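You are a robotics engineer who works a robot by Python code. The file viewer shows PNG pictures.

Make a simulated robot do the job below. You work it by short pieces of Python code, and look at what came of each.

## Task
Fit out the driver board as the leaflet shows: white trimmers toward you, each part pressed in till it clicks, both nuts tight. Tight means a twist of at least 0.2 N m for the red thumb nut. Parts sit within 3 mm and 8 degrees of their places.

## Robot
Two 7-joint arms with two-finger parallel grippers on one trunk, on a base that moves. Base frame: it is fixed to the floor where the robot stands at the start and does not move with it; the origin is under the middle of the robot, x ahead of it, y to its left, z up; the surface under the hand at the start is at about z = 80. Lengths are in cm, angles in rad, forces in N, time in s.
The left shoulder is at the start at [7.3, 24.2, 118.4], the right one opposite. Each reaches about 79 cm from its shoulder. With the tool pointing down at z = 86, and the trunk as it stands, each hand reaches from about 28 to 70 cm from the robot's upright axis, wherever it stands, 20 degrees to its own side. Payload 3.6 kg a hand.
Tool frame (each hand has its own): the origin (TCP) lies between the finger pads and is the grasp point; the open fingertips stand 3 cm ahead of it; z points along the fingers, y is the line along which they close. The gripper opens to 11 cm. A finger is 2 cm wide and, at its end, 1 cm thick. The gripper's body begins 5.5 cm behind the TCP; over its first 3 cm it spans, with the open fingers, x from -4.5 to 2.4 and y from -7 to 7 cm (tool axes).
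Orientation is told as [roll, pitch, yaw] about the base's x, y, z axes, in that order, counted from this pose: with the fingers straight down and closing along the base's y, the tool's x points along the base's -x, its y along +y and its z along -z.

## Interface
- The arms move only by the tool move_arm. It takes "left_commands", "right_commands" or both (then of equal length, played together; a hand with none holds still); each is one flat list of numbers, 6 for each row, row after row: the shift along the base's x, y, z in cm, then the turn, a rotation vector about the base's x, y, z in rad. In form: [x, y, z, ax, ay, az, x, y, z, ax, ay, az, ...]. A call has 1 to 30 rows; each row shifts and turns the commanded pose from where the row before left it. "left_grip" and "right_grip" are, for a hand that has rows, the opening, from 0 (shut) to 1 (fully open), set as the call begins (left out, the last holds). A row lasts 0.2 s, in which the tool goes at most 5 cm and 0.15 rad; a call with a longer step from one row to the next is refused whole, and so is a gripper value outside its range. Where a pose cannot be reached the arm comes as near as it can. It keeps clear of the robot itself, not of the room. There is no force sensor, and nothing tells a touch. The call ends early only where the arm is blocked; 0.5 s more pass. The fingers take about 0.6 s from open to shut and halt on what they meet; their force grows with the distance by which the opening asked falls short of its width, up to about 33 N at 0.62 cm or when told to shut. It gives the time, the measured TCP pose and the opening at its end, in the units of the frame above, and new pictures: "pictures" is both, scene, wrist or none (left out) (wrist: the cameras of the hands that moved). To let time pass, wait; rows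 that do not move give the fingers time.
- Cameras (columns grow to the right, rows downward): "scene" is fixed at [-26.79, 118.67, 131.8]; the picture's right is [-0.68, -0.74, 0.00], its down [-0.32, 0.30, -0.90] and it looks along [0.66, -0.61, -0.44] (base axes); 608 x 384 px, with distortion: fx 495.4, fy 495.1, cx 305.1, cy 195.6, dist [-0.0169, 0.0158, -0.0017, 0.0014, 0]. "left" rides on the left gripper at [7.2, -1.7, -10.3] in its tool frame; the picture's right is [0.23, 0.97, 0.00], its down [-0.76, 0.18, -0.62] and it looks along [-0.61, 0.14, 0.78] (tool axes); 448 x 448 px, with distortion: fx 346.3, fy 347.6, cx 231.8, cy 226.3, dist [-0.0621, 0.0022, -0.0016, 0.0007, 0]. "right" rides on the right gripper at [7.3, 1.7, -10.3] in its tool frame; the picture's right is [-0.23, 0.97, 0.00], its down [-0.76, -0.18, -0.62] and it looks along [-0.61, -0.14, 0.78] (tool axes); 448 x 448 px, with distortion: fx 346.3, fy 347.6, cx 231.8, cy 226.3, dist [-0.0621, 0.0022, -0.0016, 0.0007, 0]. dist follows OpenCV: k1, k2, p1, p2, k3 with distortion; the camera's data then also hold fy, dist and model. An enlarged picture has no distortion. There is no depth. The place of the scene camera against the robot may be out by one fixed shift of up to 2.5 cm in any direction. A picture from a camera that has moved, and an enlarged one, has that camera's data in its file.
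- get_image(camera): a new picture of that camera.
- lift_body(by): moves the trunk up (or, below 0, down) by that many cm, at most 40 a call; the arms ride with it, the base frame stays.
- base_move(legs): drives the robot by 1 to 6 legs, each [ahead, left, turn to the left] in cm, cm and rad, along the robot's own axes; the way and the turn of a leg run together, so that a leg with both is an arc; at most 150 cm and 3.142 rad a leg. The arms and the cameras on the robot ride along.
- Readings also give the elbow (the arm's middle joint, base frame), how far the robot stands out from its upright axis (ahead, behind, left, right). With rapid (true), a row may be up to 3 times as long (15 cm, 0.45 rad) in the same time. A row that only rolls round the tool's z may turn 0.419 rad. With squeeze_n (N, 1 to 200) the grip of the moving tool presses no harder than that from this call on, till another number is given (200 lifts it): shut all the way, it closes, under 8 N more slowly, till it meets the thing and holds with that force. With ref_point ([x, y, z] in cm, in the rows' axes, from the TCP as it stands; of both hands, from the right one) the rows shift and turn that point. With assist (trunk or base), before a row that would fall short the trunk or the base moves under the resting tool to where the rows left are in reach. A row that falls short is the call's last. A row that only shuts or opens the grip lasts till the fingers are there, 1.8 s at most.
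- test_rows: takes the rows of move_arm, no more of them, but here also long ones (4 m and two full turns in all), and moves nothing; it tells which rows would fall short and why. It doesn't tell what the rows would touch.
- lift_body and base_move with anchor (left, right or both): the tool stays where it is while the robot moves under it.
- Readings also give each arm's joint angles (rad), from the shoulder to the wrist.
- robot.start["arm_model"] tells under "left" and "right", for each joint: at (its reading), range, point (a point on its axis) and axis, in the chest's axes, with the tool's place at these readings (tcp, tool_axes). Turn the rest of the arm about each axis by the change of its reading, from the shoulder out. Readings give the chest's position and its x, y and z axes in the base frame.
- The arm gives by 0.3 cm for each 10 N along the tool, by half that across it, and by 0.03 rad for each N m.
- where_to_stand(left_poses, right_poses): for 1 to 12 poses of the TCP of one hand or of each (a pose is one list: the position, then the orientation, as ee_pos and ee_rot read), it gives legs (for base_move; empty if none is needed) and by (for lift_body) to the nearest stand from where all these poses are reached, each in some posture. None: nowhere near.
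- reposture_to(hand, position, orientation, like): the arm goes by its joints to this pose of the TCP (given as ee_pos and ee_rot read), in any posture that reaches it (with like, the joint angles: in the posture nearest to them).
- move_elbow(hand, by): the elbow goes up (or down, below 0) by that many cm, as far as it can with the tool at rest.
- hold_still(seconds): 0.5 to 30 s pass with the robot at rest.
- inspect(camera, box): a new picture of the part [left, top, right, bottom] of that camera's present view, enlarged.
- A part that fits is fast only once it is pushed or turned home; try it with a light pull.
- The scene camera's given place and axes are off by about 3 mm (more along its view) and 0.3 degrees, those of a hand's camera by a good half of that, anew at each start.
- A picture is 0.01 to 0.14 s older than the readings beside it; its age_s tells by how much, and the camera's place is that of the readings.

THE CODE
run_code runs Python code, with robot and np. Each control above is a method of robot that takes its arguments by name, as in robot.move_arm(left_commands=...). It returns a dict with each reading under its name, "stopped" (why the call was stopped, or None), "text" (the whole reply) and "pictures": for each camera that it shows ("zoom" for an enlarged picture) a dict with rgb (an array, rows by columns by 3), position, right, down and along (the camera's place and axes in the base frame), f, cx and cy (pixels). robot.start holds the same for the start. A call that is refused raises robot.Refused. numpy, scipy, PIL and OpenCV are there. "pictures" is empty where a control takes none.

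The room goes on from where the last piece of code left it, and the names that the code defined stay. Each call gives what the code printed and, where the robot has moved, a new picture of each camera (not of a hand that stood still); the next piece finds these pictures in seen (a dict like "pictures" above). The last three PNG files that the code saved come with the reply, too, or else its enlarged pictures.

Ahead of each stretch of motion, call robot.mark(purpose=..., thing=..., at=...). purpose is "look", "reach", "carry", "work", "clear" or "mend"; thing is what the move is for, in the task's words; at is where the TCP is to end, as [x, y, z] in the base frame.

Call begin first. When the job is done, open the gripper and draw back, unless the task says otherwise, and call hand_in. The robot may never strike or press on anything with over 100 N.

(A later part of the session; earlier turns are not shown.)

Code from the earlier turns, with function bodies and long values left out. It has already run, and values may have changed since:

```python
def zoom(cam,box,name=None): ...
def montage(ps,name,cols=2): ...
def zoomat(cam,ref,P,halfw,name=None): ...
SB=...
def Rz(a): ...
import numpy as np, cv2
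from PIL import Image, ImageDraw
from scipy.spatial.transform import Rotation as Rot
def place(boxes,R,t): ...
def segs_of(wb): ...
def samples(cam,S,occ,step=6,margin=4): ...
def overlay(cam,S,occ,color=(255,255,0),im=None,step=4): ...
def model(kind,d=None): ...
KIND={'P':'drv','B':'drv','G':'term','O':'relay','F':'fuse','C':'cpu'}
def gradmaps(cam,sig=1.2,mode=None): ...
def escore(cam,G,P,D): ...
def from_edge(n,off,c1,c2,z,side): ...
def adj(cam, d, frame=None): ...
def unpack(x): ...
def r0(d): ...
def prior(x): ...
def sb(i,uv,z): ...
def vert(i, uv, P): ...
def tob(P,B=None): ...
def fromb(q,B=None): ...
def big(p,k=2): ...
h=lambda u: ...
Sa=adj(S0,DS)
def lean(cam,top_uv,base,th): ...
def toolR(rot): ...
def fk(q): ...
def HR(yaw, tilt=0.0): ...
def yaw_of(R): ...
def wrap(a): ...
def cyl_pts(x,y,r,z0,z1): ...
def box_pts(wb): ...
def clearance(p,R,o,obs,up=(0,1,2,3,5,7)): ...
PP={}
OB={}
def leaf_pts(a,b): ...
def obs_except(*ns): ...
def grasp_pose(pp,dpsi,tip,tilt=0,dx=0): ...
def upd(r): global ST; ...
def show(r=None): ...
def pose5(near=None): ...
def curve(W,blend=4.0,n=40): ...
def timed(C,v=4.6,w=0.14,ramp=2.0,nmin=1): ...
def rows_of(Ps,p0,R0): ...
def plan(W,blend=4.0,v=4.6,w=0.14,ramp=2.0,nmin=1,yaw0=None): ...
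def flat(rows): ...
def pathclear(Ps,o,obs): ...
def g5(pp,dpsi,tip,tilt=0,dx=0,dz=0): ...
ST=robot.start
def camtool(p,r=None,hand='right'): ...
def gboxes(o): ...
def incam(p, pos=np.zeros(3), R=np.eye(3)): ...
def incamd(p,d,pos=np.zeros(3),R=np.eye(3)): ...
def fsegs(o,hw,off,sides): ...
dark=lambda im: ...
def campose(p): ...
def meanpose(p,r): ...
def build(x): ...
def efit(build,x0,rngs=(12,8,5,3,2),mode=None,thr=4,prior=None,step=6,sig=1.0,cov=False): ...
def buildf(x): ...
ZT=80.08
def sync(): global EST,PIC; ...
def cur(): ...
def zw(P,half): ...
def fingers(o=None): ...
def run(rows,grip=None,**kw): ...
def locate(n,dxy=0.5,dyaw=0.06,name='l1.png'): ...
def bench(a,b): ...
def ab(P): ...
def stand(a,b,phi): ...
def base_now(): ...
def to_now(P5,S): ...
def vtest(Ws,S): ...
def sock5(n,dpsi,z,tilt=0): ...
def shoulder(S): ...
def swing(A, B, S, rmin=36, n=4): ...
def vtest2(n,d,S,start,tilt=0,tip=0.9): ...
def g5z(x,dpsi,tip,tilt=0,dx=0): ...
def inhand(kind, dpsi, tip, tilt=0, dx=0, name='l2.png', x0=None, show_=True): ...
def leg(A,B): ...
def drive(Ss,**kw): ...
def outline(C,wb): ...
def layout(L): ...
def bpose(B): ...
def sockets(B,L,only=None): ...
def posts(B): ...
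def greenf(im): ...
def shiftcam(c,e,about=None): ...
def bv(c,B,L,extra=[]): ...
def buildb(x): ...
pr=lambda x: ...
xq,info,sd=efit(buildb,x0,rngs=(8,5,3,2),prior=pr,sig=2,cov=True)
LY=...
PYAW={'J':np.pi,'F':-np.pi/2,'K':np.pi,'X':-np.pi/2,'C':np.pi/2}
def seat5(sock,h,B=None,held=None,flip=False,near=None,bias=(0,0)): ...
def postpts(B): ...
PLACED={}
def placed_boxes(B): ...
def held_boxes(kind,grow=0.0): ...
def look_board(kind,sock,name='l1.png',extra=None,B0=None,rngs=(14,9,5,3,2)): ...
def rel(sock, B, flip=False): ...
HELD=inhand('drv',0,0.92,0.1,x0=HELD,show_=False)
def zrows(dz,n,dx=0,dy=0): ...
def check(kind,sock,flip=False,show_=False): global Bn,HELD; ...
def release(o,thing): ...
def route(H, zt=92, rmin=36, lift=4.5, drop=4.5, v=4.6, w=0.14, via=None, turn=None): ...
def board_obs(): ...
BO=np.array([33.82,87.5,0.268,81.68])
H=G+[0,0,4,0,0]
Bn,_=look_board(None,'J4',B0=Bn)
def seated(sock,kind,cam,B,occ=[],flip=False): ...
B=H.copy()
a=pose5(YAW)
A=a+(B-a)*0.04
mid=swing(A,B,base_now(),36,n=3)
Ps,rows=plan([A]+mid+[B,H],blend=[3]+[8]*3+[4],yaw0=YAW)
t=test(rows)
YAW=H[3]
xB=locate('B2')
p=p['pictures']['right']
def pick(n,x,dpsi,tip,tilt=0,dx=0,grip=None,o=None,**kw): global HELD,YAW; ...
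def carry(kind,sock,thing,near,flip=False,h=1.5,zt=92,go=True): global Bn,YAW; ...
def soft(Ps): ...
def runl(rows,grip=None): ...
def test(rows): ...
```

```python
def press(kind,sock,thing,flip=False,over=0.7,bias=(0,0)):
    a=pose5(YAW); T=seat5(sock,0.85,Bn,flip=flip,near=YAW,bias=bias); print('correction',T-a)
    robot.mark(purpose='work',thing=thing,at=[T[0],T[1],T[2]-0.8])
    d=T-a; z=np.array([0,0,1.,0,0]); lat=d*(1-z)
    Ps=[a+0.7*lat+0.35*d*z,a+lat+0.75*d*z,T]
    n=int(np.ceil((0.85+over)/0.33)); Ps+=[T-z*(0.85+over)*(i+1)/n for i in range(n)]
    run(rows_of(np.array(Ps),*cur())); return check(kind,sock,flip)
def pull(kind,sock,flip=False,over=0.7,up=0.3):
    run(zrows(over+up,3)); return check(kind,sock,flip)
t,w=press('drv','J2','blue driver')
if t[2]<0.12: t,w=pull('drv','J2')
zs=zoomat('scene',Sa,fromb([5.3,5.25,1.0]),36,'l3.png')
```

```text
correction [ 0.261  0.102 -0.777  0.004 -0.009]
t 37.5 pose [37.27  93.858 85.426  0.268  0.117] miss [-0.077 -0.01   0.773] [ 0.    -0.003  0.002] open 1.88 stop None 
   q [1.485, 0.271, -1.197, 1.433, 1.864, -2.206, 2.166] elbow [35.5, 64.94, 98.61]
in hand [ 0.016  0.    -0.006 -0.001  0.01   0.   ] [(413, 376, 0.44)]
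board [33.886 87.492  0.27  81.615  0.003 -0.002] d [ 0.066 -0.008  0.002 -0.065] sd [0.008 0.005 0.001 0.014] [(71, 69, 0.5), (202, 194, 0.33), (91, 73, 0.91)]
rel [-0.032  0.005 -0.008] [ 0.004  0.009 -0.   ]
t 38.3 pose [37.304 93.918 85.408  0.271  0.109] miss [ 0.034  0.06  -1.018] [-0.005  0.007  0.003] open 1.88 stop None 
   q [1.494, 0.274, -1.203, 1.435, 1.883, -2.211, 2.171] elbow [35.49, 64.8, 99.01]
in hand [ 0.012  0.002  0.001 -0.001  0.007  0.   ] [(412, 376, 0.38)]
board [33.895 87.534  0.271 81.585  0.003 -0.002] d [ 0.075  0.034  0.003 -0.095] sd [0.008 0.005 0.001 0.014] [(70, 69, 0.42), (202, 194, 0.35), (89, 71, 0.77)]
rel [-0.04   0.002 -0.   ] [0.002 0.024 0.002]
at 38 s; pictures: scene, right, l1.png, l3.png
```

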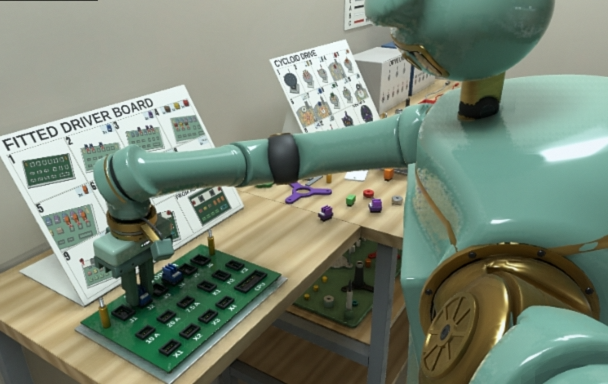

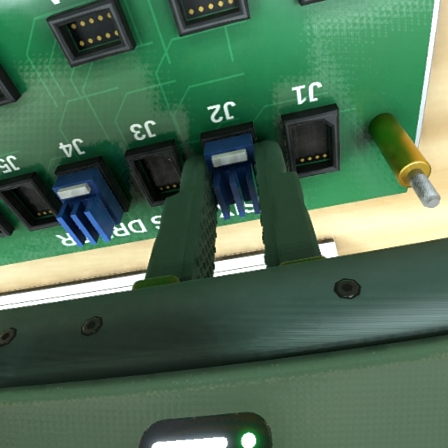

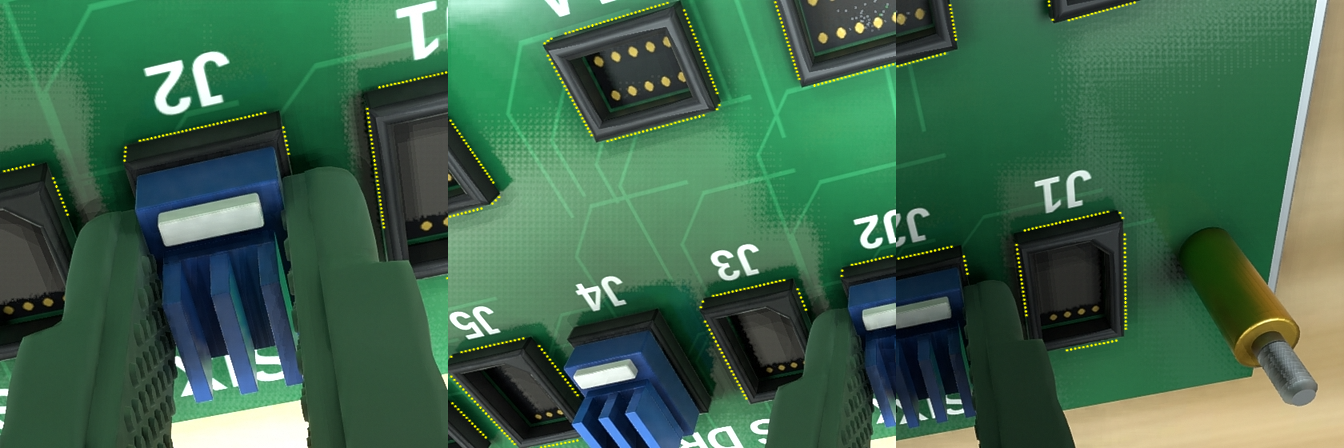

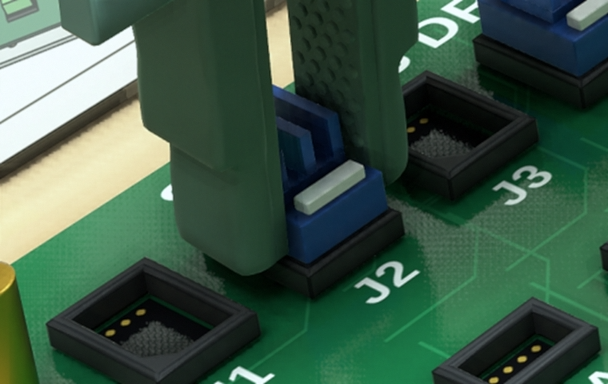

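```python
def finish(sock,kind,thing,o):
    release(o,thing); PLACED[sock]=kind; board_obs()
    B,_=look_board(None,sock,B0=Bn); v=layout(LY)[sock]
    x,info,im=seated(sock,kind,zw(fromb([v[0],v[1],1.3],B),56 if kind!='cpu' else 100),B,fingers()); print('seated',sock,x,info,'hand',rel(sock,B)[0])
    return B
def reach(n,dpsi,tip,tilt=0,dx=0,o=3.8,thing='',yaw=None,zt=92,go=True,early=False,hov=4.0,via=None):
    global YAW
    G=g5(PP[n],dpsi,tip,tilt,dx); G[2]+=ZT-80
    if yaw is not None: G[3]=yaw+wrap(G[3]-yaw)
    H=G+[0,0,hov,0,0]; Ps,rows=route(H,zt=zt,via=via); Ps,rows=soft(Ps); t=test(rows); oo=o if early else ST['right_opening']
    print(G,len(rows),t,'path',pathclear(Ps[1:],oo,OB),'grasp',clearance(G[:3],HR(*G[3:]),o,obs_except(n)))
    if not go: return Ps,rows
    assert t.startswith('every')
    robot.mark(purpose='reach',thing=thing,at=list(G[:3]))
    runl(rows,grip=o if early else None); YAW=H[3]; return locate(n)
Bf=finish('J2','drv','blue driver',2.5)
reach('B1',-np.pi/2,0.92,o=4.4,go=False);
```

```text
t 39.1 pose [37.336 94.063 85.756  0.272  0.107] miss [0.032 0.145 0.348] [0.001 0.002 0.001] open 2.47 stop None 
   q [1.499, 0.272, -1.201, 1.429, 1.89, -2.215, 2.169] elbow [35.7, 64.91, 99.62]
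board [33.854 87.613  0.27  81.6    0.    -0.   ] d [ 0.034  0.113  0.002 -0.08 ] sd [0.009 0.006 0.001 0.016] [(31, 22, 1.14), (194, 192, 0.27), (59, 54, 0.21)]
seated J2 [-0.006  0.012  0.079 -0.001  0.008  0.002] [(509, 478, 0.34)] hand [0.034 0.06  0.356]
[30.535 25.375 84.    -1.171  0.   ] 21 every row is in reach path (2.26, 'B1', 0, 19) grasp [('disc', (4.82, 4)), ('pins', (6.02, 4)), ('O1', (7.5, 4))]
at 39 s; pictures: scene, right, l1.png
```

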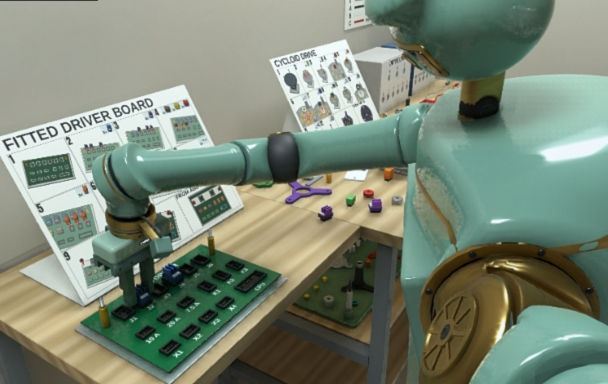

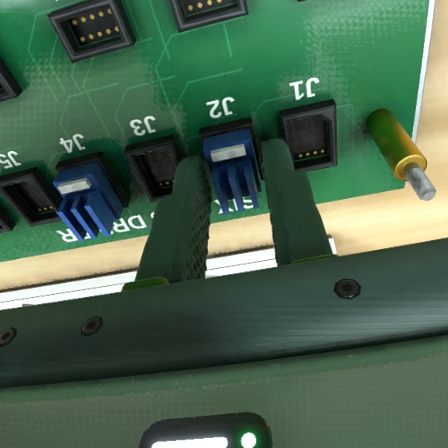

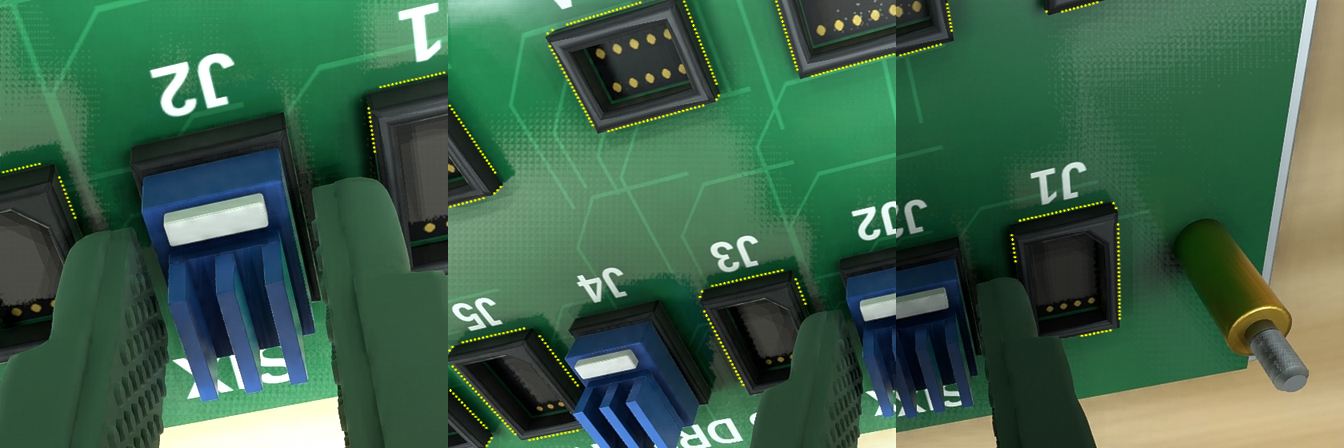

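```python
def look_board(kind,sock,name='l1.png',extra=None,B0=None,rngs=(14,9,5,3,2)):
    B0=BO if B0 is None else B0
    v=layout(LY)[sock] if isinstance(sock,str) else sock; P=fromb([v[0],v[1],0.3],B0)
    cams=[zw(P,75),incam(zoom('right',[0,0,230,230]),*EST),incam(zoom('right',[218,0,448,230]),*EST)]
    occ=[(R,c,h+0.08) for R,c,h in fingers()]+(held_boxes(kind,0.1) if kind else [])+(extra or [])
    def bld(x):
        wb=sockets(x,LY); pb=[(R,c,h+.1) for R,c,h in placed_boxes(x)]
        return [(c,outline(c['position'],wb),wb+posts(x)+pb+occ,greenf) for c in cams]
    x,info,sd=efit(bld,[*B0[:4],0,0],rngs=rngs,prior=lambda x:np.concatenate([(x[:4]-B0[:4])/[.3,.3,.01,.15],x[4:]/0.003]),sig=2,cov=True)
    print('board',x,'d',x[:4]-BO[:4],'sd',sd[:4],info)
    montage([overlay(*v[:3]) for v in bld(x)],name,3)
    return x,cams
BO=np.array([33.85,87.52,0.269,81.63])
xB=reach('B1',-np.pi/2,0.92,o=4.4,thing='blue driver',early=True)
```

```text
[30.535 25.375 84.    -1.171  0.   ] 21 every row is in reach path (2.46, 'B1', 0, 19) grasp [('disc', (4.82, 4)), ('pins', (6.02, 4)), ('O1', (7.5, 4))]
t 43.6 pose [30.568 25.142 88.022 -1.171  0.005] miss [ 0.033 -0.233  0.022] [-0.006  0.    -0.   ] open 4.37 stop None 
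   q [1.766, 2.489, -1.607, 2.089, 2.129, -1.796, 1.951] elbow [1.55, 21.93, 109.34]
B1 found [30.67  25.166  0.395 80.077] shift [ 0.135 -0.209 -0.004] free z 80.06 [(504, 500, 0.53)]
at 44 s; pictures: scene, right, l1.png
```

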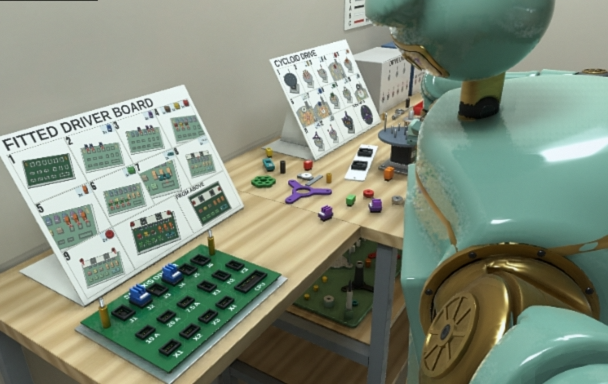

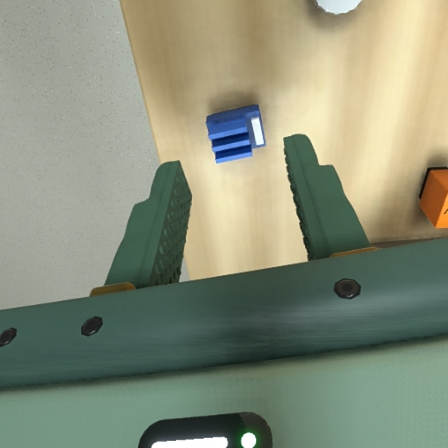

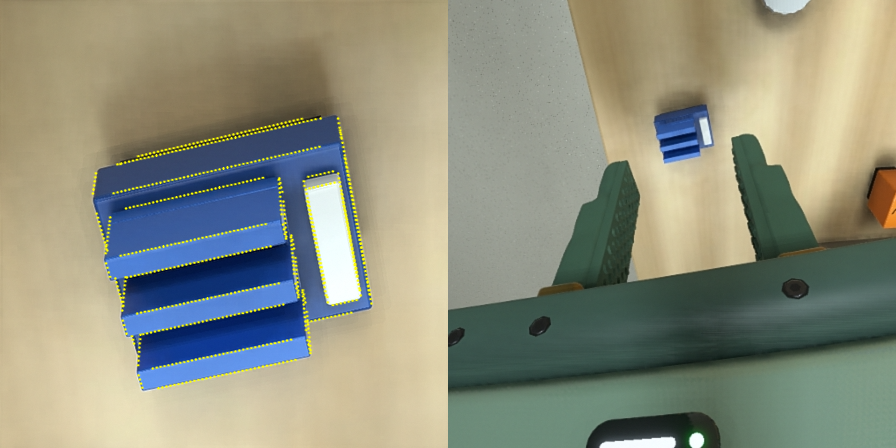

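```python
pick('B1',xB,-np.pi/2,0.9)
assert 2.5<ST['right_opening']<2.85
carry('drv','J1','blue driver',1.84)
```

```text
5 (4.55, 'disc', 4, 4) every row is in reach
t 45.0 pose [30.59  25.179 83.928 -1.182  0.001] miss [-0.079  0.012 -0.05 ] [ 0.    -0.003 -0.007] open 4.37 stop None 
   q [1.871, 2.48, -1.763, 2.068, 1.991, -1.737, 1.932] elbow [2.2, 21.84, 106.73]
t 45.9 pose [30.603 25.158 83.895 -1.182  0.001] miss [ 0.013 -0.021 -0.033] [-0.    -0.001  0.   ] open 2.67 stop None 
   q [1.868, 2.482, -1.761, 2.072, 1.993, -1.733, 1.932] elbow [1.87, 21.53, 106.94]
in hand [-0.091 -0.011 -0.023  0.005  0.001 -0.002] [(408, 399, 0.37)]
opening 2.67
[36.648 97.271 87.007  1.838  0.001] 27 every row is in reach (1.63, 'placed', 0, 24) [('placed', (1.45, 2)), ('posts', (2.13, 3)), ('leaf1', (6.69, 0))]
t 51.7 pose [36.622 97.438 86.891  1.845  0.002] miss [-0.025  0.167 -0.116] [ 0.003 -0.006  0.007] open 2.67 stop None 
   q [1.518, 0.12, -1.114, 1.19, 1.951, -2.293, 0.552] elbow [33.41, 69.13, 99.94]
in hand [ 0.009  0.004 -0.017 -0.001  0.002  0.001] [(409, 405, 0.39)]
board [33.836 87.57   0.268 81.475  0.     0.001] d [-0.014  0.05  -0.001 -0.155] sd [0.016 0.01  0.002 0.032] [(51, 31, 0.63), (56, 32, 0.34), (147, 102, 0.32)]
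rel [0.026 0.119 1.556] [-0.002 -0.011  0.007]
at 52 s; pictures: scene, right, l2.png, l1.png
```

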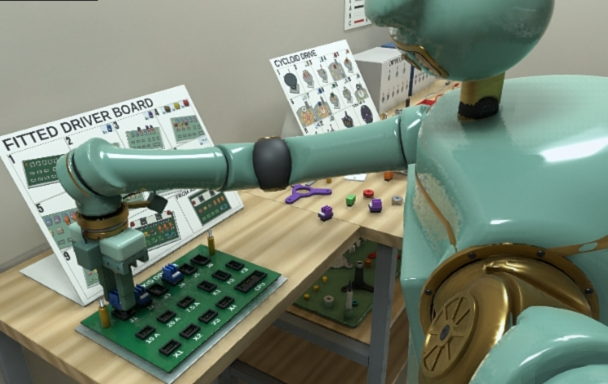

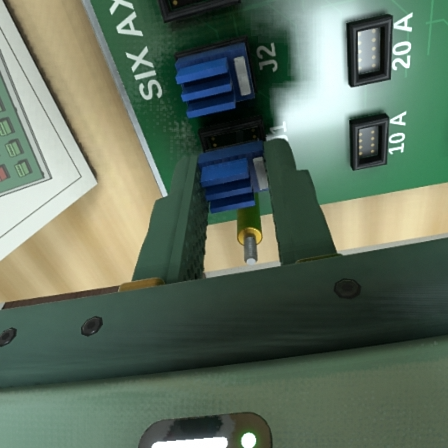

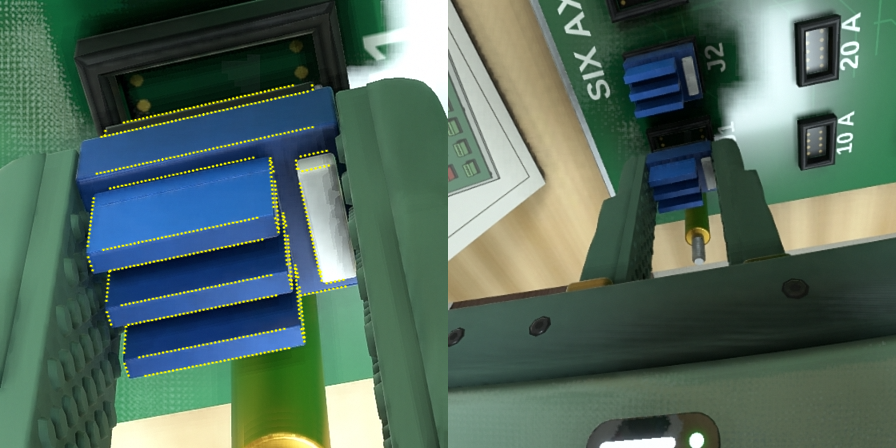

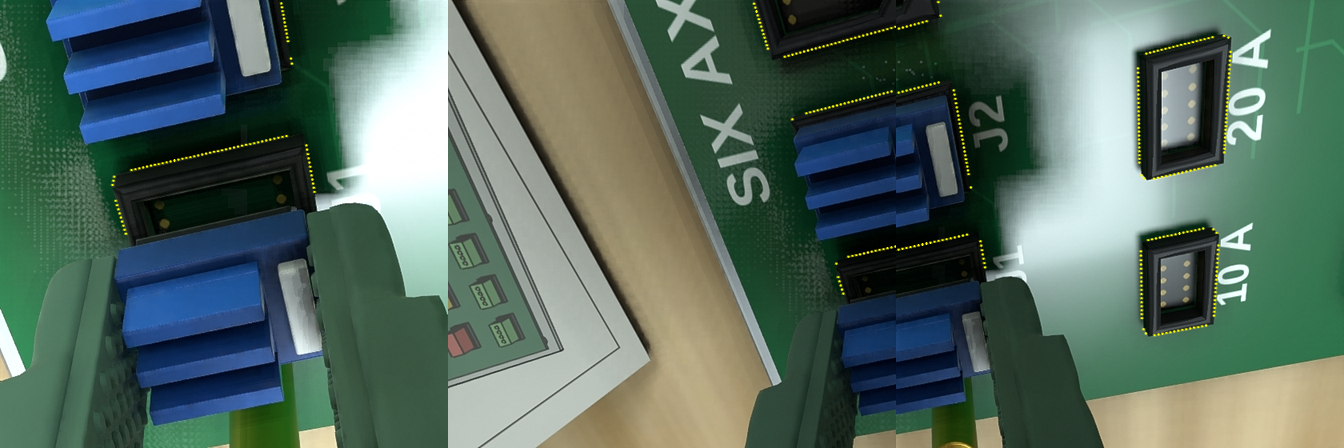

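```python
def greenf(im): return [(im[...,1]-0.5*(im[...,0]+im[...,2]))*1.6, np.sqrt(im[...,1]+4)*11]
Bn2,_=look_board('drv','J1',B0=Bn); print(rel('J1',Bn2))
def scene_rel(kind,sock,t0,flip=False,name='l3.png',half=30):
    v=layout(LY)[sock]; cam=adj(zoomat('scene',Sa,fromb([v[0],v[1],1+t0[2]/2]),half),DSb)
    occ=[(R,c,h+.1) for R,c,h in fingers()+held_boxes(kind)]
    def bld(x):
        B=[BS[0]+x[0],BS[1]+x[1],BS[2],BS[3]]; wb=sockets(B,LY); return [(cam,outline(cam['position'],wb),wb+posts(B)+occ+[(R,c,h+.1) for R,c,h in placed_boxes(B)],greenf)]
    x,info=efit(bld,[0,0],rngs=(5,3,2)); B=np.array([BS[0]+x[0],BS[1]+x[1],BS[2],BS[3]]); Rb,tb=bpose(B)
    sh=B[[0,1,3]]-Bn[[0,1,3]]; fo=[(R,c+sh,h) for R,c,h in fingers()]
    def fn(d):
        wb=place(model(kind),Rb@Rz(PYAW[sock[0]]+(np.pi if flip else 0)),tb+Rb@(np.array([v[0],v[1],0])+t0+d)); return segs_of(wb),wb+fo+sockets(B,LY)+posts(B)+placed_boxes(B)
    d,info2=efit(lambda d:[(cam,)+fn(d)],np.zeros(3),rngs=(5,3,2),prior=lambda d:d/0.1,sig=1)
    print('scene: board',x,info,'part shift',d,info2)
    im=overlay(*bld(x)[0][:3]); Image.fromarray(cv2.resize(overlay(cam,*fn(d),color=(255,0,0),im=im),None,fx=1.5,fy=1.5)).save(name); return d
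DSb=xq[27:33].copy(); 
BS,info=efit(lambda x:[bv(adj(c,DSb),x,LY) for c in SB],xq[:4],rngs=(5,3,2)); print(BS,info)
scene_rel('drv','J1',rel('J1',Bn2)[0])
```

```text
board [33.842 87.573  0.269 81.471  0.001  0.001] d [-0.008  0.053 -0.    -0.159] sd [0.015 0.009 0.002 0.03 ] [(51, 51, 0.31), (56, 46, 0.59), (147, 131, 0.34)]
(array([0.03 , 0.113, 1.552]), array([-0.002, -0.01 ,  0.006]))
[33.763 87.615  0.268 81.713] [(236, 236, 0.24), (363, 363, 0.25), (280, 280, 0.26), (315, 315, 0.31), (377, 377, 0.36), (165, 165, 0.34)]
scene: board [-0.007 -0.009] [(95, 82, 0.41)] part shift [-0.048  0.079 -0.016] [(172, 159, 0.44)]
at 52 s; pictures: l1.png, l3.png
```

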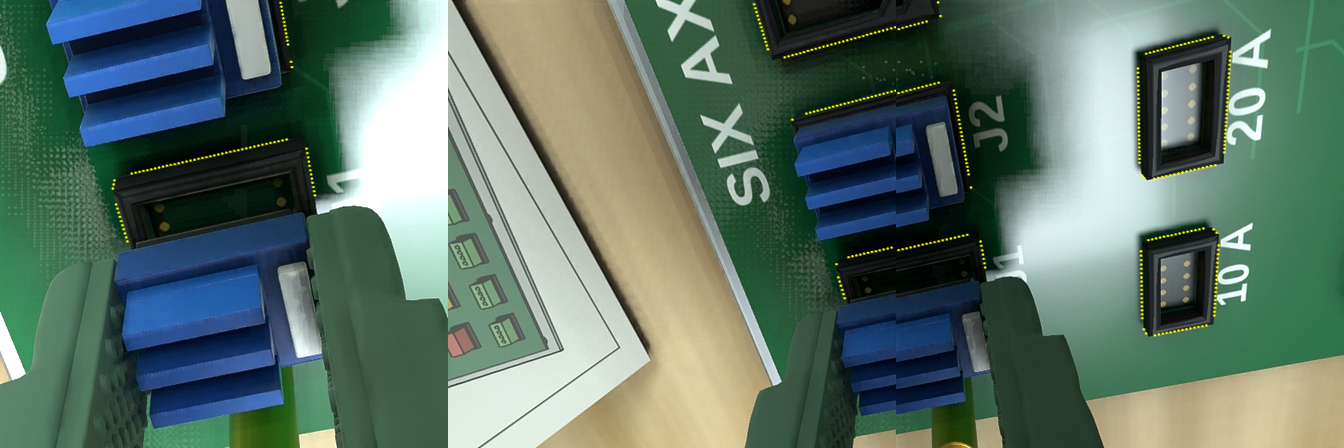

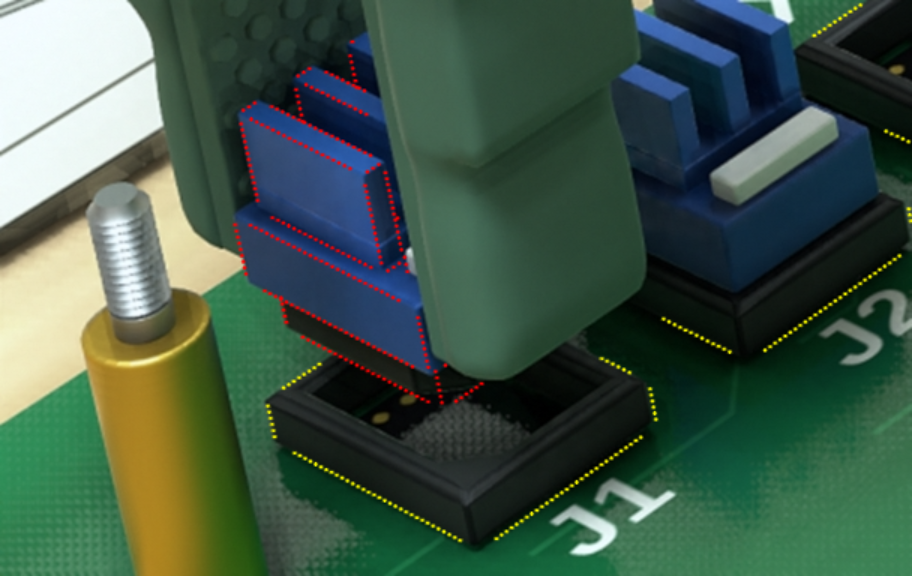

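```python
def cambias(b=0.04):
    v=Rz(-BO[2])@HR(YAW)[:,0]; return (b*v[0],b*v[1])
Bn=Bn2
t,w=press('drv','J1','blue driver',bias=cambias())
if t[2]<0.15: t,w=pull('drv','J1')
scene_rel('drv','J1',t)
```

```text
correction [ 0.036 -0.157 -0.702 -0.006  0.002]
t 53.5 pose [36.73  97.301 85.497  1.837  0.009] miss [0.072 0.021 0.858] [ 0.004  0.002 -0.002] open 2.67 stop None 
   q [1.485, 0.122, -1.107, 1.182, 1.906, -2.257, 0.517] elbow [33.1, 69.0, 98.7]
in hand [ 0.005  0.    -0.019  0.001 -0.004  0.   ] [(410, 402, 0.35)]
board [33.898 87.581  0.269 81.567  0.001  0.   ] d [ 0.048  0.061 -0.    -0.063] sd [0.014 0.008 0.002 0.03 ] [(40, 40, 0.27), (61, 54, 0.51), (151, 133, 0.35)]
rel [ 0.016 -0.02   0.076] [ 0.008 -0.003 -0.002]
t 54.4 pose [36.727 97.31  85.504  1.836  0.005] miss [-0.003  0.009 -0.993] [-0.005  0.004 -0.   ] open 2.67 stop None 
   q [1.491, 0.126, -1.112, 1.189, 1.92, -2.262, 0.529] elbow [33.3, 68.77, 99.25]
in hand [ 0.003 -0.001 -0.002  0.     0.001  0.   ] [(410, 400, 0.32)]
board [34.069 87.457  0.269 81.954 -0.     0.   ] d [ 0.219 -0.063 -0.     0.324] sd [0.014 0.009 0.002 0.031] [(39, 36, 0.07), (65, 32, 0.4), (150, 123, 0.38)]
rel [-0.136  0.136 -0.288] [ 0.005  0.001 -0.003]
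scene: board [ 0.002 -0.005] [(77, 66, 0.37)] part shift [-0.066  0.022 -0.039] [(147, 46, 0.37)]
at 54 s; pictures: scene, right, l1.png, l3.png
```

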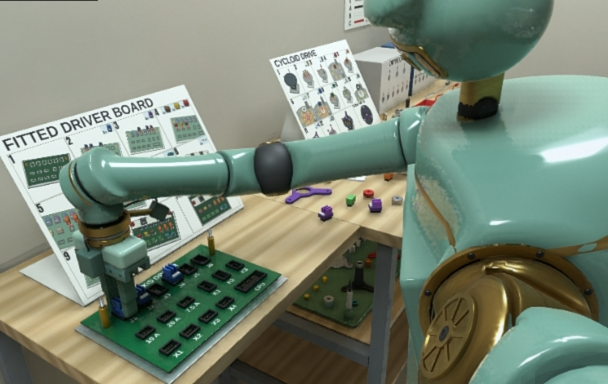

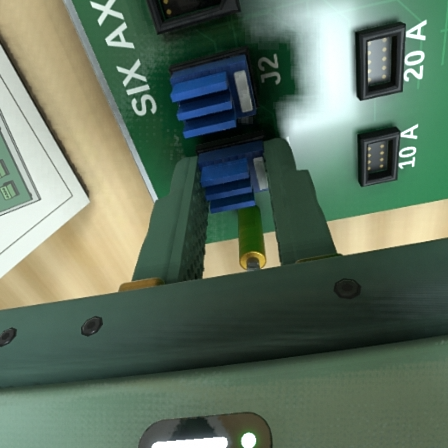

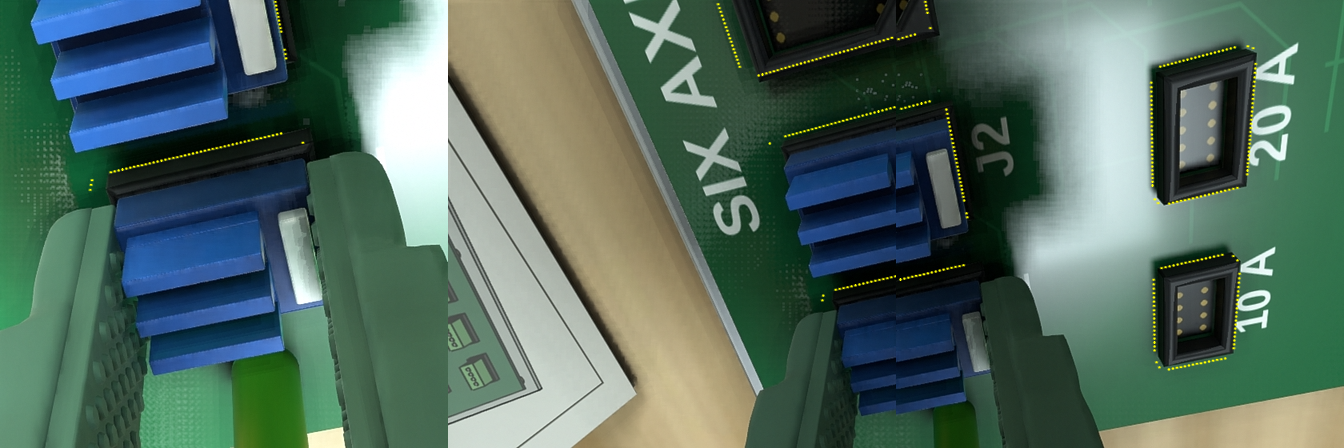

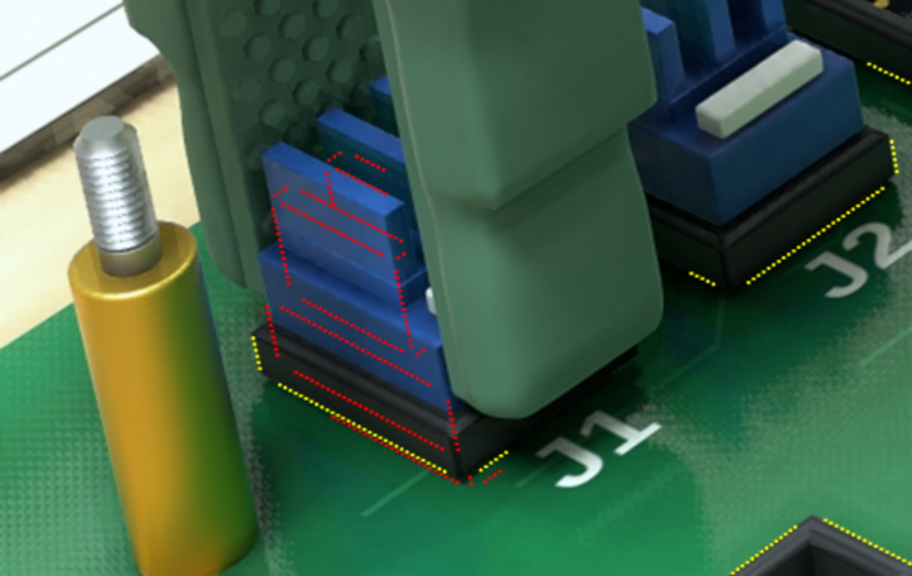

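```python
def look_board(kind,sock,name='l1.png',extra=None,B0=None,rngs=(5,3,2),span=0.36):
    B0=BO.copy()
    v=layout(LY)[sock] if isinstance(sock,str) else sock; P=fromb([v[0],v[1],0.3],B0)
    cams=[zw(P,75),incam(zoom('right',[0,0,230,230]),*EST),incam(zoom('right',[218,0,448,230]),*EST)]
    occ=[(R,c,h+0.08) for R,c,h in fingers()]+(held_boxes(kind,0.1) if kind else [])+(extra or [])
    def bld(x):
        wb=sockets(x,LY); pb=[(R,c,h+.1) for R,c,h in placed_boxes(x)]
        return [(c,outline(c['position'],wb),wb+posts(x)+pb+occ,greenf) for c in cams]
    g=np.linspace(-span,span,25); O=np.array([[a,b,c] for a in g for b in g for c in (-.15,0,.15)]); sc=0
    for c,S,oc,_ in bld(B0):
        I,T=samples(c,S,oc,8)
        if len(I)==0: continue
        Q=S[I,0]+(S[I,1]-S[I,0])*T[:,None]; D=S[I,1]-S[I,0]; D/=np.linalg.norm(D,axis=1)[:,None]
        sc=sc+escore(c,gradmaps(c,1.5,greenf),Q[None]+O[:,None],D[None]).sum(1)
    o=O[sc.argmax()]; x0=[B0[0]+o[0],B0[1]+o[1],B0[2],B0[3]+o[2],0,0]
    x,info,sd=efit(bld,x0,rngs=rngs,prior=lambda x:np.concatenate([(x[:4]-B0[:4])/[.3,.3,.004,.08],x[4:]/0.003]),sig=2,cov=True)
    print('board d',x[:4]-BO[:4],x[4:],'sd',sd[:4],info)
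    montage([overlay(*v[:3]) for v in bld(x)],name,3)
    return x,cams
BO=np.array([33.86,87.53,0.269,81.6])
t,w=check('drv','J1'); scene_rel('drv','J1',t)
assert t[2]<0.15
Bf=finish('J1','drv','blue driver',3.4)
for d in (0,-np.pi,np.pi/2,-np.pi/2):
    print('P1',d); reach('P1',d,0.9,go=False,early=True,o=4.2)
```

```text
in hand [-0.    -0.001 -0.     0.    -0.     0.   ] [(411, 402, 0.32)]
board d [ 0.021  0.041 -0.    -0.012] [0.001 0.   ] sd [0.013 0.008 0.001 0.029] [(41, 41, 0.16), (61, 54, 0.42), (152, 131, 0.35)]
rel [ 0.015 -0.022  0.072] [ 0.004  0.001 -0.003]
scene: board [-0.    -0.004] [(74, 63, 0.4)] part shift [-0.037  0.066  0.012] [(139, 132, 0.28)]
t 55.2 pose [36.791 97.198 85.658  1.836  0.003] miss [ 0.064 -0.112  0.154] [-0.001 -0.003 -0.001] open 3.37 stop None 
   q [1.494, 0.127, -1.114, 1.189, 1.923, -2.267, 0.532] elbow [33.47, 68.84, 99.34]
board d [ 0.01   0.083 -0.    -0.048] [0. 0.] sd [0.013 0.008 0.001 0.029] [(41, 40, 0.17), (59, 55, 0.41), (150, 130, 0.3)]
seated J1 [-0.004 -0.014  0.077  0.007  0.005  0.   ] [(472, 467, 0.45)] hand [ 0.056 -0.197  0.264]
P1 0
[39.464 50.281 83.98   1.518  0.   ] 16 every row is in reach path (2.43, 'posts', 0, 5) grasp [('G1', (6.53, 0)), ('P2', (8.35, 2)), ('leaf1', (13.72, 4))]
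P1 -3.141592653589793
[39.464 50.281 83.98  -1.624  0.   ] 29 right hand would fall short: row 24, 25, 26, 27 (row 24: joint 3, 7 at its end (1 is at the shoulder); short by 2.0 cm and 0.122 rad; another posture of the arm reaches the last pose; with assist the robot looks for a place from which the rows are in reach) path (2.59, 'P1', 2, 27) grasp [('G1', (6.53, 2)), ('P2', (8.35, 0)), ('leaf1', (14.91, 4))]
P1 1.5707963267948966
[39.464 50.281 83.98   3.088  0.   ] 16 every row is in reach path (2.4, 'P1', 2, 14) grasp [('G1', (4.18, 3)), ('P2', (6.83, 3)), ('leaf1', (16.27, 0))]
P1 -1.5707963267948966
[39.464 50.281 83.98  -0.053  0.   ] 19 every row is in reach path (2.4, 'P1', 0, 17) grasp [('G1', (4.18, 1)), ('P2', (6.83, 1)), ('leaf1', (14.62, 4))]
at 55 s; pictures: scene, right, l3.png, l1.png
```

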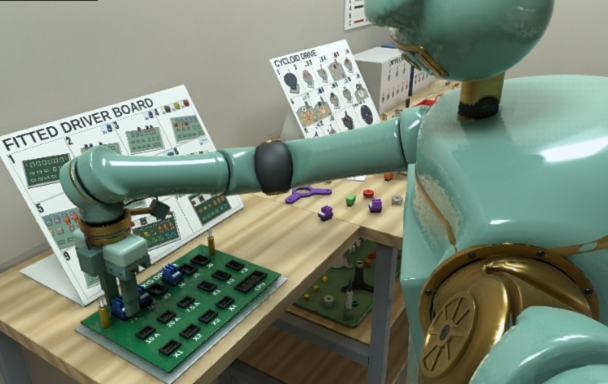

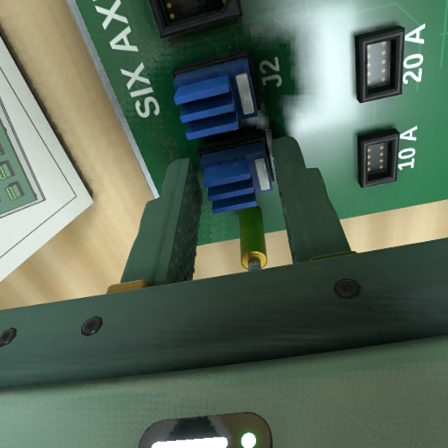

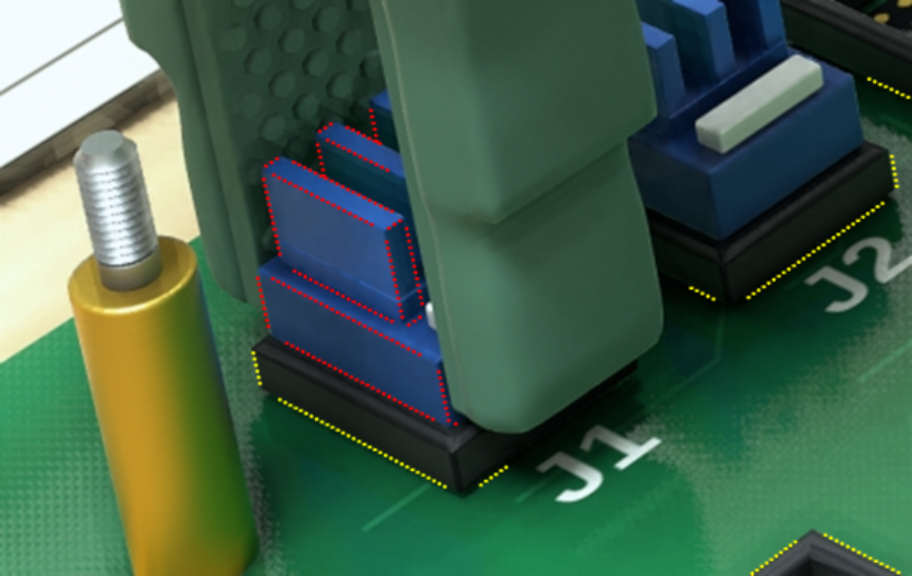

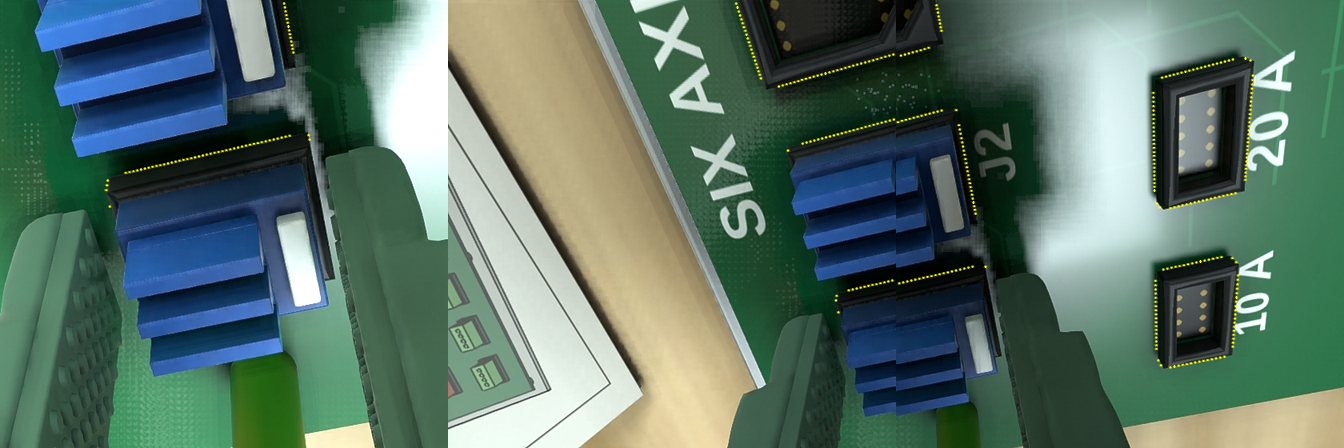

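```python
def scene_seats(socks,name='l3.png'):
    ims=[]
    for s in socks:
        v=layout(LY)[s]; cam=adj(zoomat('scene',Sa,fromb([v[0],v[1],1.2]),32),DSb); k=PLACED[s]
        x,info,im=seated(s,k,cam,BS,posts(BS)); print(s,x[:3],x[3:],info); ims.append(im if len(socks)>4 else cam['rgb'])
    montage(ims,name,2 if len(socks)<=4 else 3)
xB=reach('P1',-np.pi/2,0.9,o=4.4,thing='purple driver',early=True)
scene_seats(['J1','J2','J4'])
```

```text
[39.464 50.281 83.98  -0.053  0.   ] 19 every row is in reach path (2.41, 'posts', 0, 6) grasp [('G1', (4.09, 1)), ('P2', (6.75, 1)), ('leaf1', (14.62, 4))]
t 59.4 pose [39.325 50.254 87.834 -0.052  0.003] miss [-0.139 -0.027 -0.146] [-0.002 -0.003  0.001] open 4.39 stop None 
   q [1.587, 1.751, -1.412, 2.255, 2.112, -1.794, 1.738] elbow [23.87, 25.98, 109.51]
P1 found [39.427 50.166  1.515 80.073] shift [-0.037 -0.115 -0.002] free z 80.025 [(489, 488, 0.49)]
J1 [0.012 0.015 0.052] [-0.001 -0.    -0.001] [(297, 270, 0.24)]
J2 [0.009 0.01  0.056] [-0.006  0.012  0.001] [(280, 263, 0.26)]
J4 [0.014 0.015 0.052] [-0.013  0.002 -0.004] [(262, 238, 0.22)]
at 59 s; pictures: scene, right, l1.png, l3.png
```

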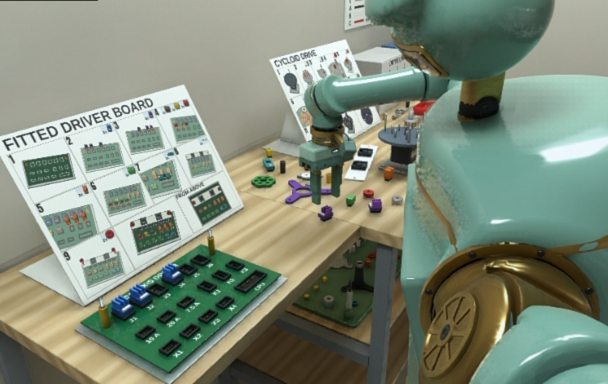

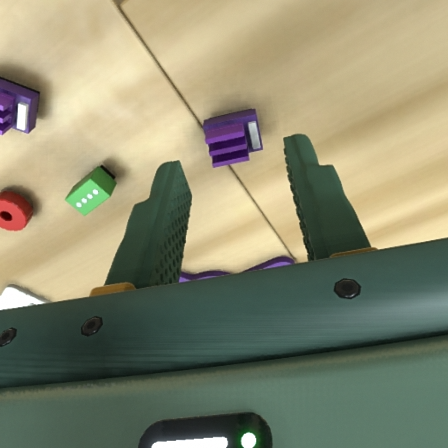

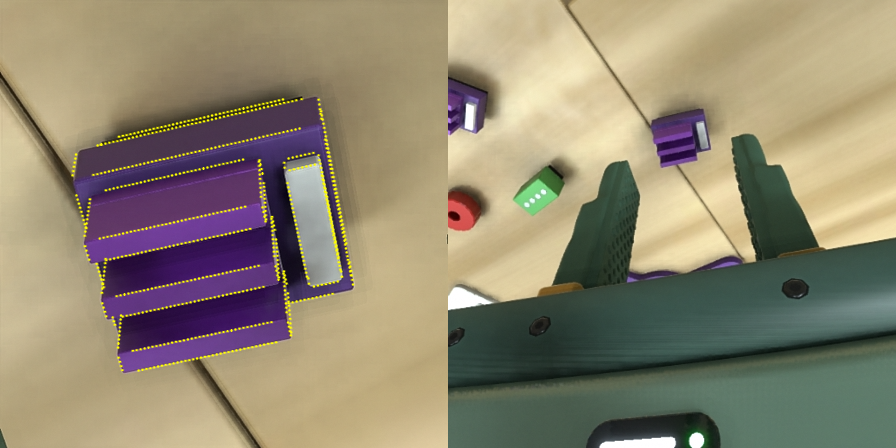

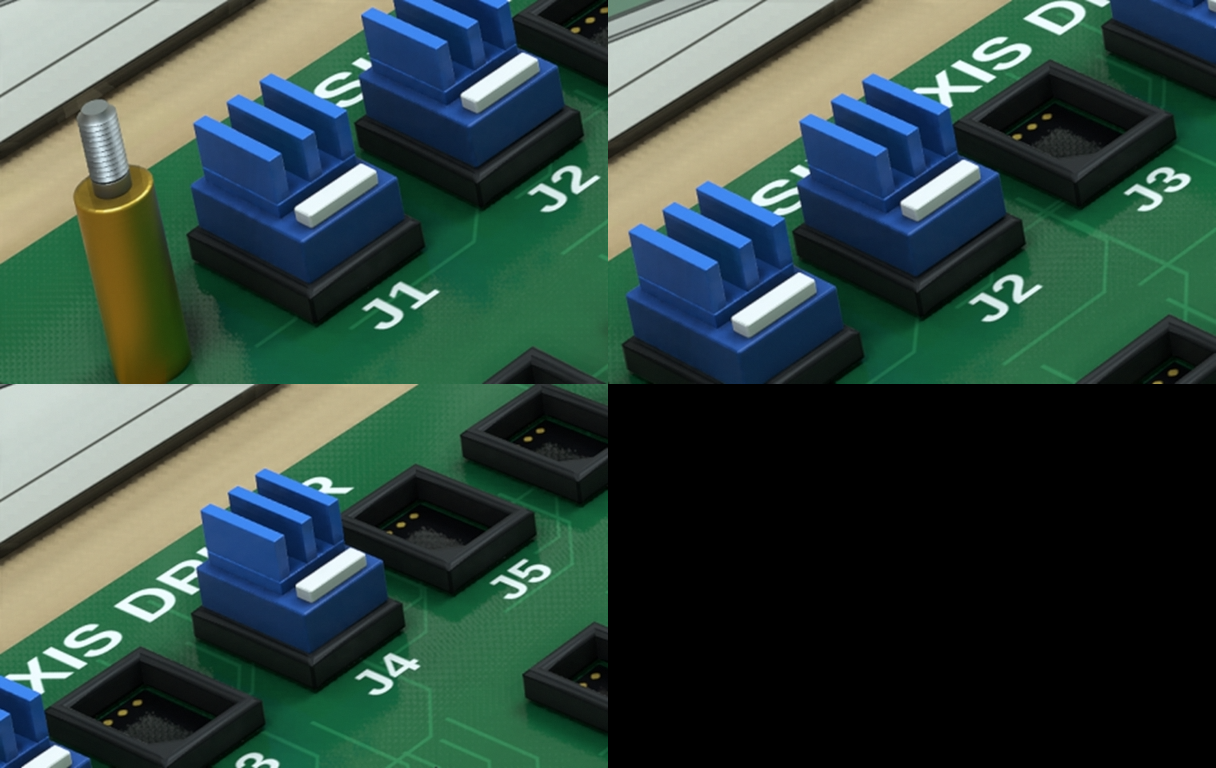

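```python
HOLD=None
_gb=gboxes
def heldbox(kind):
    S=segs_of(place(model(kind),*HELD)).reshape(-1,3); lo,hi=S.min(0),S.max(0); return ((lo+hi)/2,(hi-lo)/2)
def pathclear(Ps,o,obs,kind=None):
    best=(99,); bx=gboxes(o)+([heldbox(kind)] if kind else [])
    Ps=np.array(Ps); Ps=np.array([Ps[i]+(Ps[i+1]-Ps[i])*t for i in range(len(Ps)-1) for t in (0,.33,.67)]+[Ps[-1]])
    for i,P in enumerate(Ps):
        R=HR(P[3],P[4])
        for n,Q in obs.items():
            Q=Q[np.linalg.norm(Q[:,:2]-P[:2],axis=1)<16]
            if not len(Q): continue
            Q=(Q-P[:3])@R
            for j,(c,h) in enumerate(bx):
                e=np.abs(Q-c)-h; d=(np.linalg.norm(np.maximum(e,0),axis=1)+np.minimum(e.max(1),0)).min()
                if d<best[0]: best=(round(float(d),2),n,j,round(i/3,1))
    return best
def carry(kind,sock,thing,near,flip=False,h=1.5,zt=92.5,go=True,via=None,minc=0.25):
    global YAW,Bn
    H=seat5(sock,h,BO,flip=flip,near=near); Z=seat5(sock,0,BO,flip=flip,near=near)
    Ps,rows=route(H,zt=zt,drop=6,via=via); Ps,rows=soft(Ps)
    t=test(rows); c=pathclear(np.vstack([pose5(YAW),Ps]),ST['right_opening'],OB,kind); print(H,len(rows),t,c,clearance(Z[:3],HR(*Z[3:]),ST['right_opening']+0.55,OB))
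    if not go: return Ps,rows
    assert t.startswith('every') and c[0]>minc
    robot.mark(purpose='carry',thing=thing,at=list(Z[:3]))
    runl(rows); YAW=H[3]; Bn=BO.copy(); t,w=check(kind,sock,flip,True); scene_rel(kind,sock,t,flip); return t,w
pick('P1',xB,-np.pi/2,0.9)
assert 2.5<ST['right_opening']<2.85
carry('drv','J3','purple driver',1.84)
```

```text
4 (3.99, 'G1', 1, 3.0) every row is in reach
t 60.5 pose [39.581 50.152 84.181 -0.052 -0.006] miss [ 0.154 -0.014  0.208] [0.003 0.005 0.003] open 4.39 stop None 
   q [1.529, 1.733, -1.494, 2.229, 1.974, -1.642, 1.669] elbow [25.0, 25.99, 108.97]
t 61.1 pose [39.613 50.183 84.163 -0.052 -0.004] miss [ 0.032  0.031 -0.018] [ 0.    -0.001 -0.   ] open 2.68 stop None 
   q [1.529, 1.731, -1.494, 2.227, 1.972, -1.641, 1.669] elbow [24.61, 26.16, 109.35]
in hand [-0.011 -0.007  0.143  0.005 -0.009  0.003] [(406, 400, 0.34)]
opening 2.68
[38.49  90.649 87.143  1.843 -0.009] 19 every row is in reach (1.49, 'placed', 7, 19.0) [('placed', (1.52, 2)), ('leaf1', (6.61, 0)), ('posts', (6.82, 4))]
t 65.4 pose [38.118 90.649 87.121  1.838 -0.012] miss [-0.373 -0.    -0.022] [-0.002 -0.004 -0.005] open 2.68 stop None 
   q [1.478, 0.346, -1.117, 1.471, 2.082, -2.368, 0.665] elbow [36.37, 62.58, 99.18]
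in hand [-0.014 -0.002  0.031 -0.     0.005  0.   ] [(405, 396, 0.35)]
board d [-0.015  0.073 -0.001  0.007] [0.001 0.002] sd [0.007 0.008 0.001 0.023] [(49, 49, 0.12), (63, 45, 0.52), (180, 174, 0.44)]
rel [-0.351  0.034  1.442] [-0.009 -0.01  -0.005]
scene: board [-0.023  0.033] [(102, 67, 0.21)] part shift [-0.024  0.041 -0.027] [(146, 121, 0.29)]
at 65 s; pictures: scene, right, l2.png, l1.png, l3.png
```

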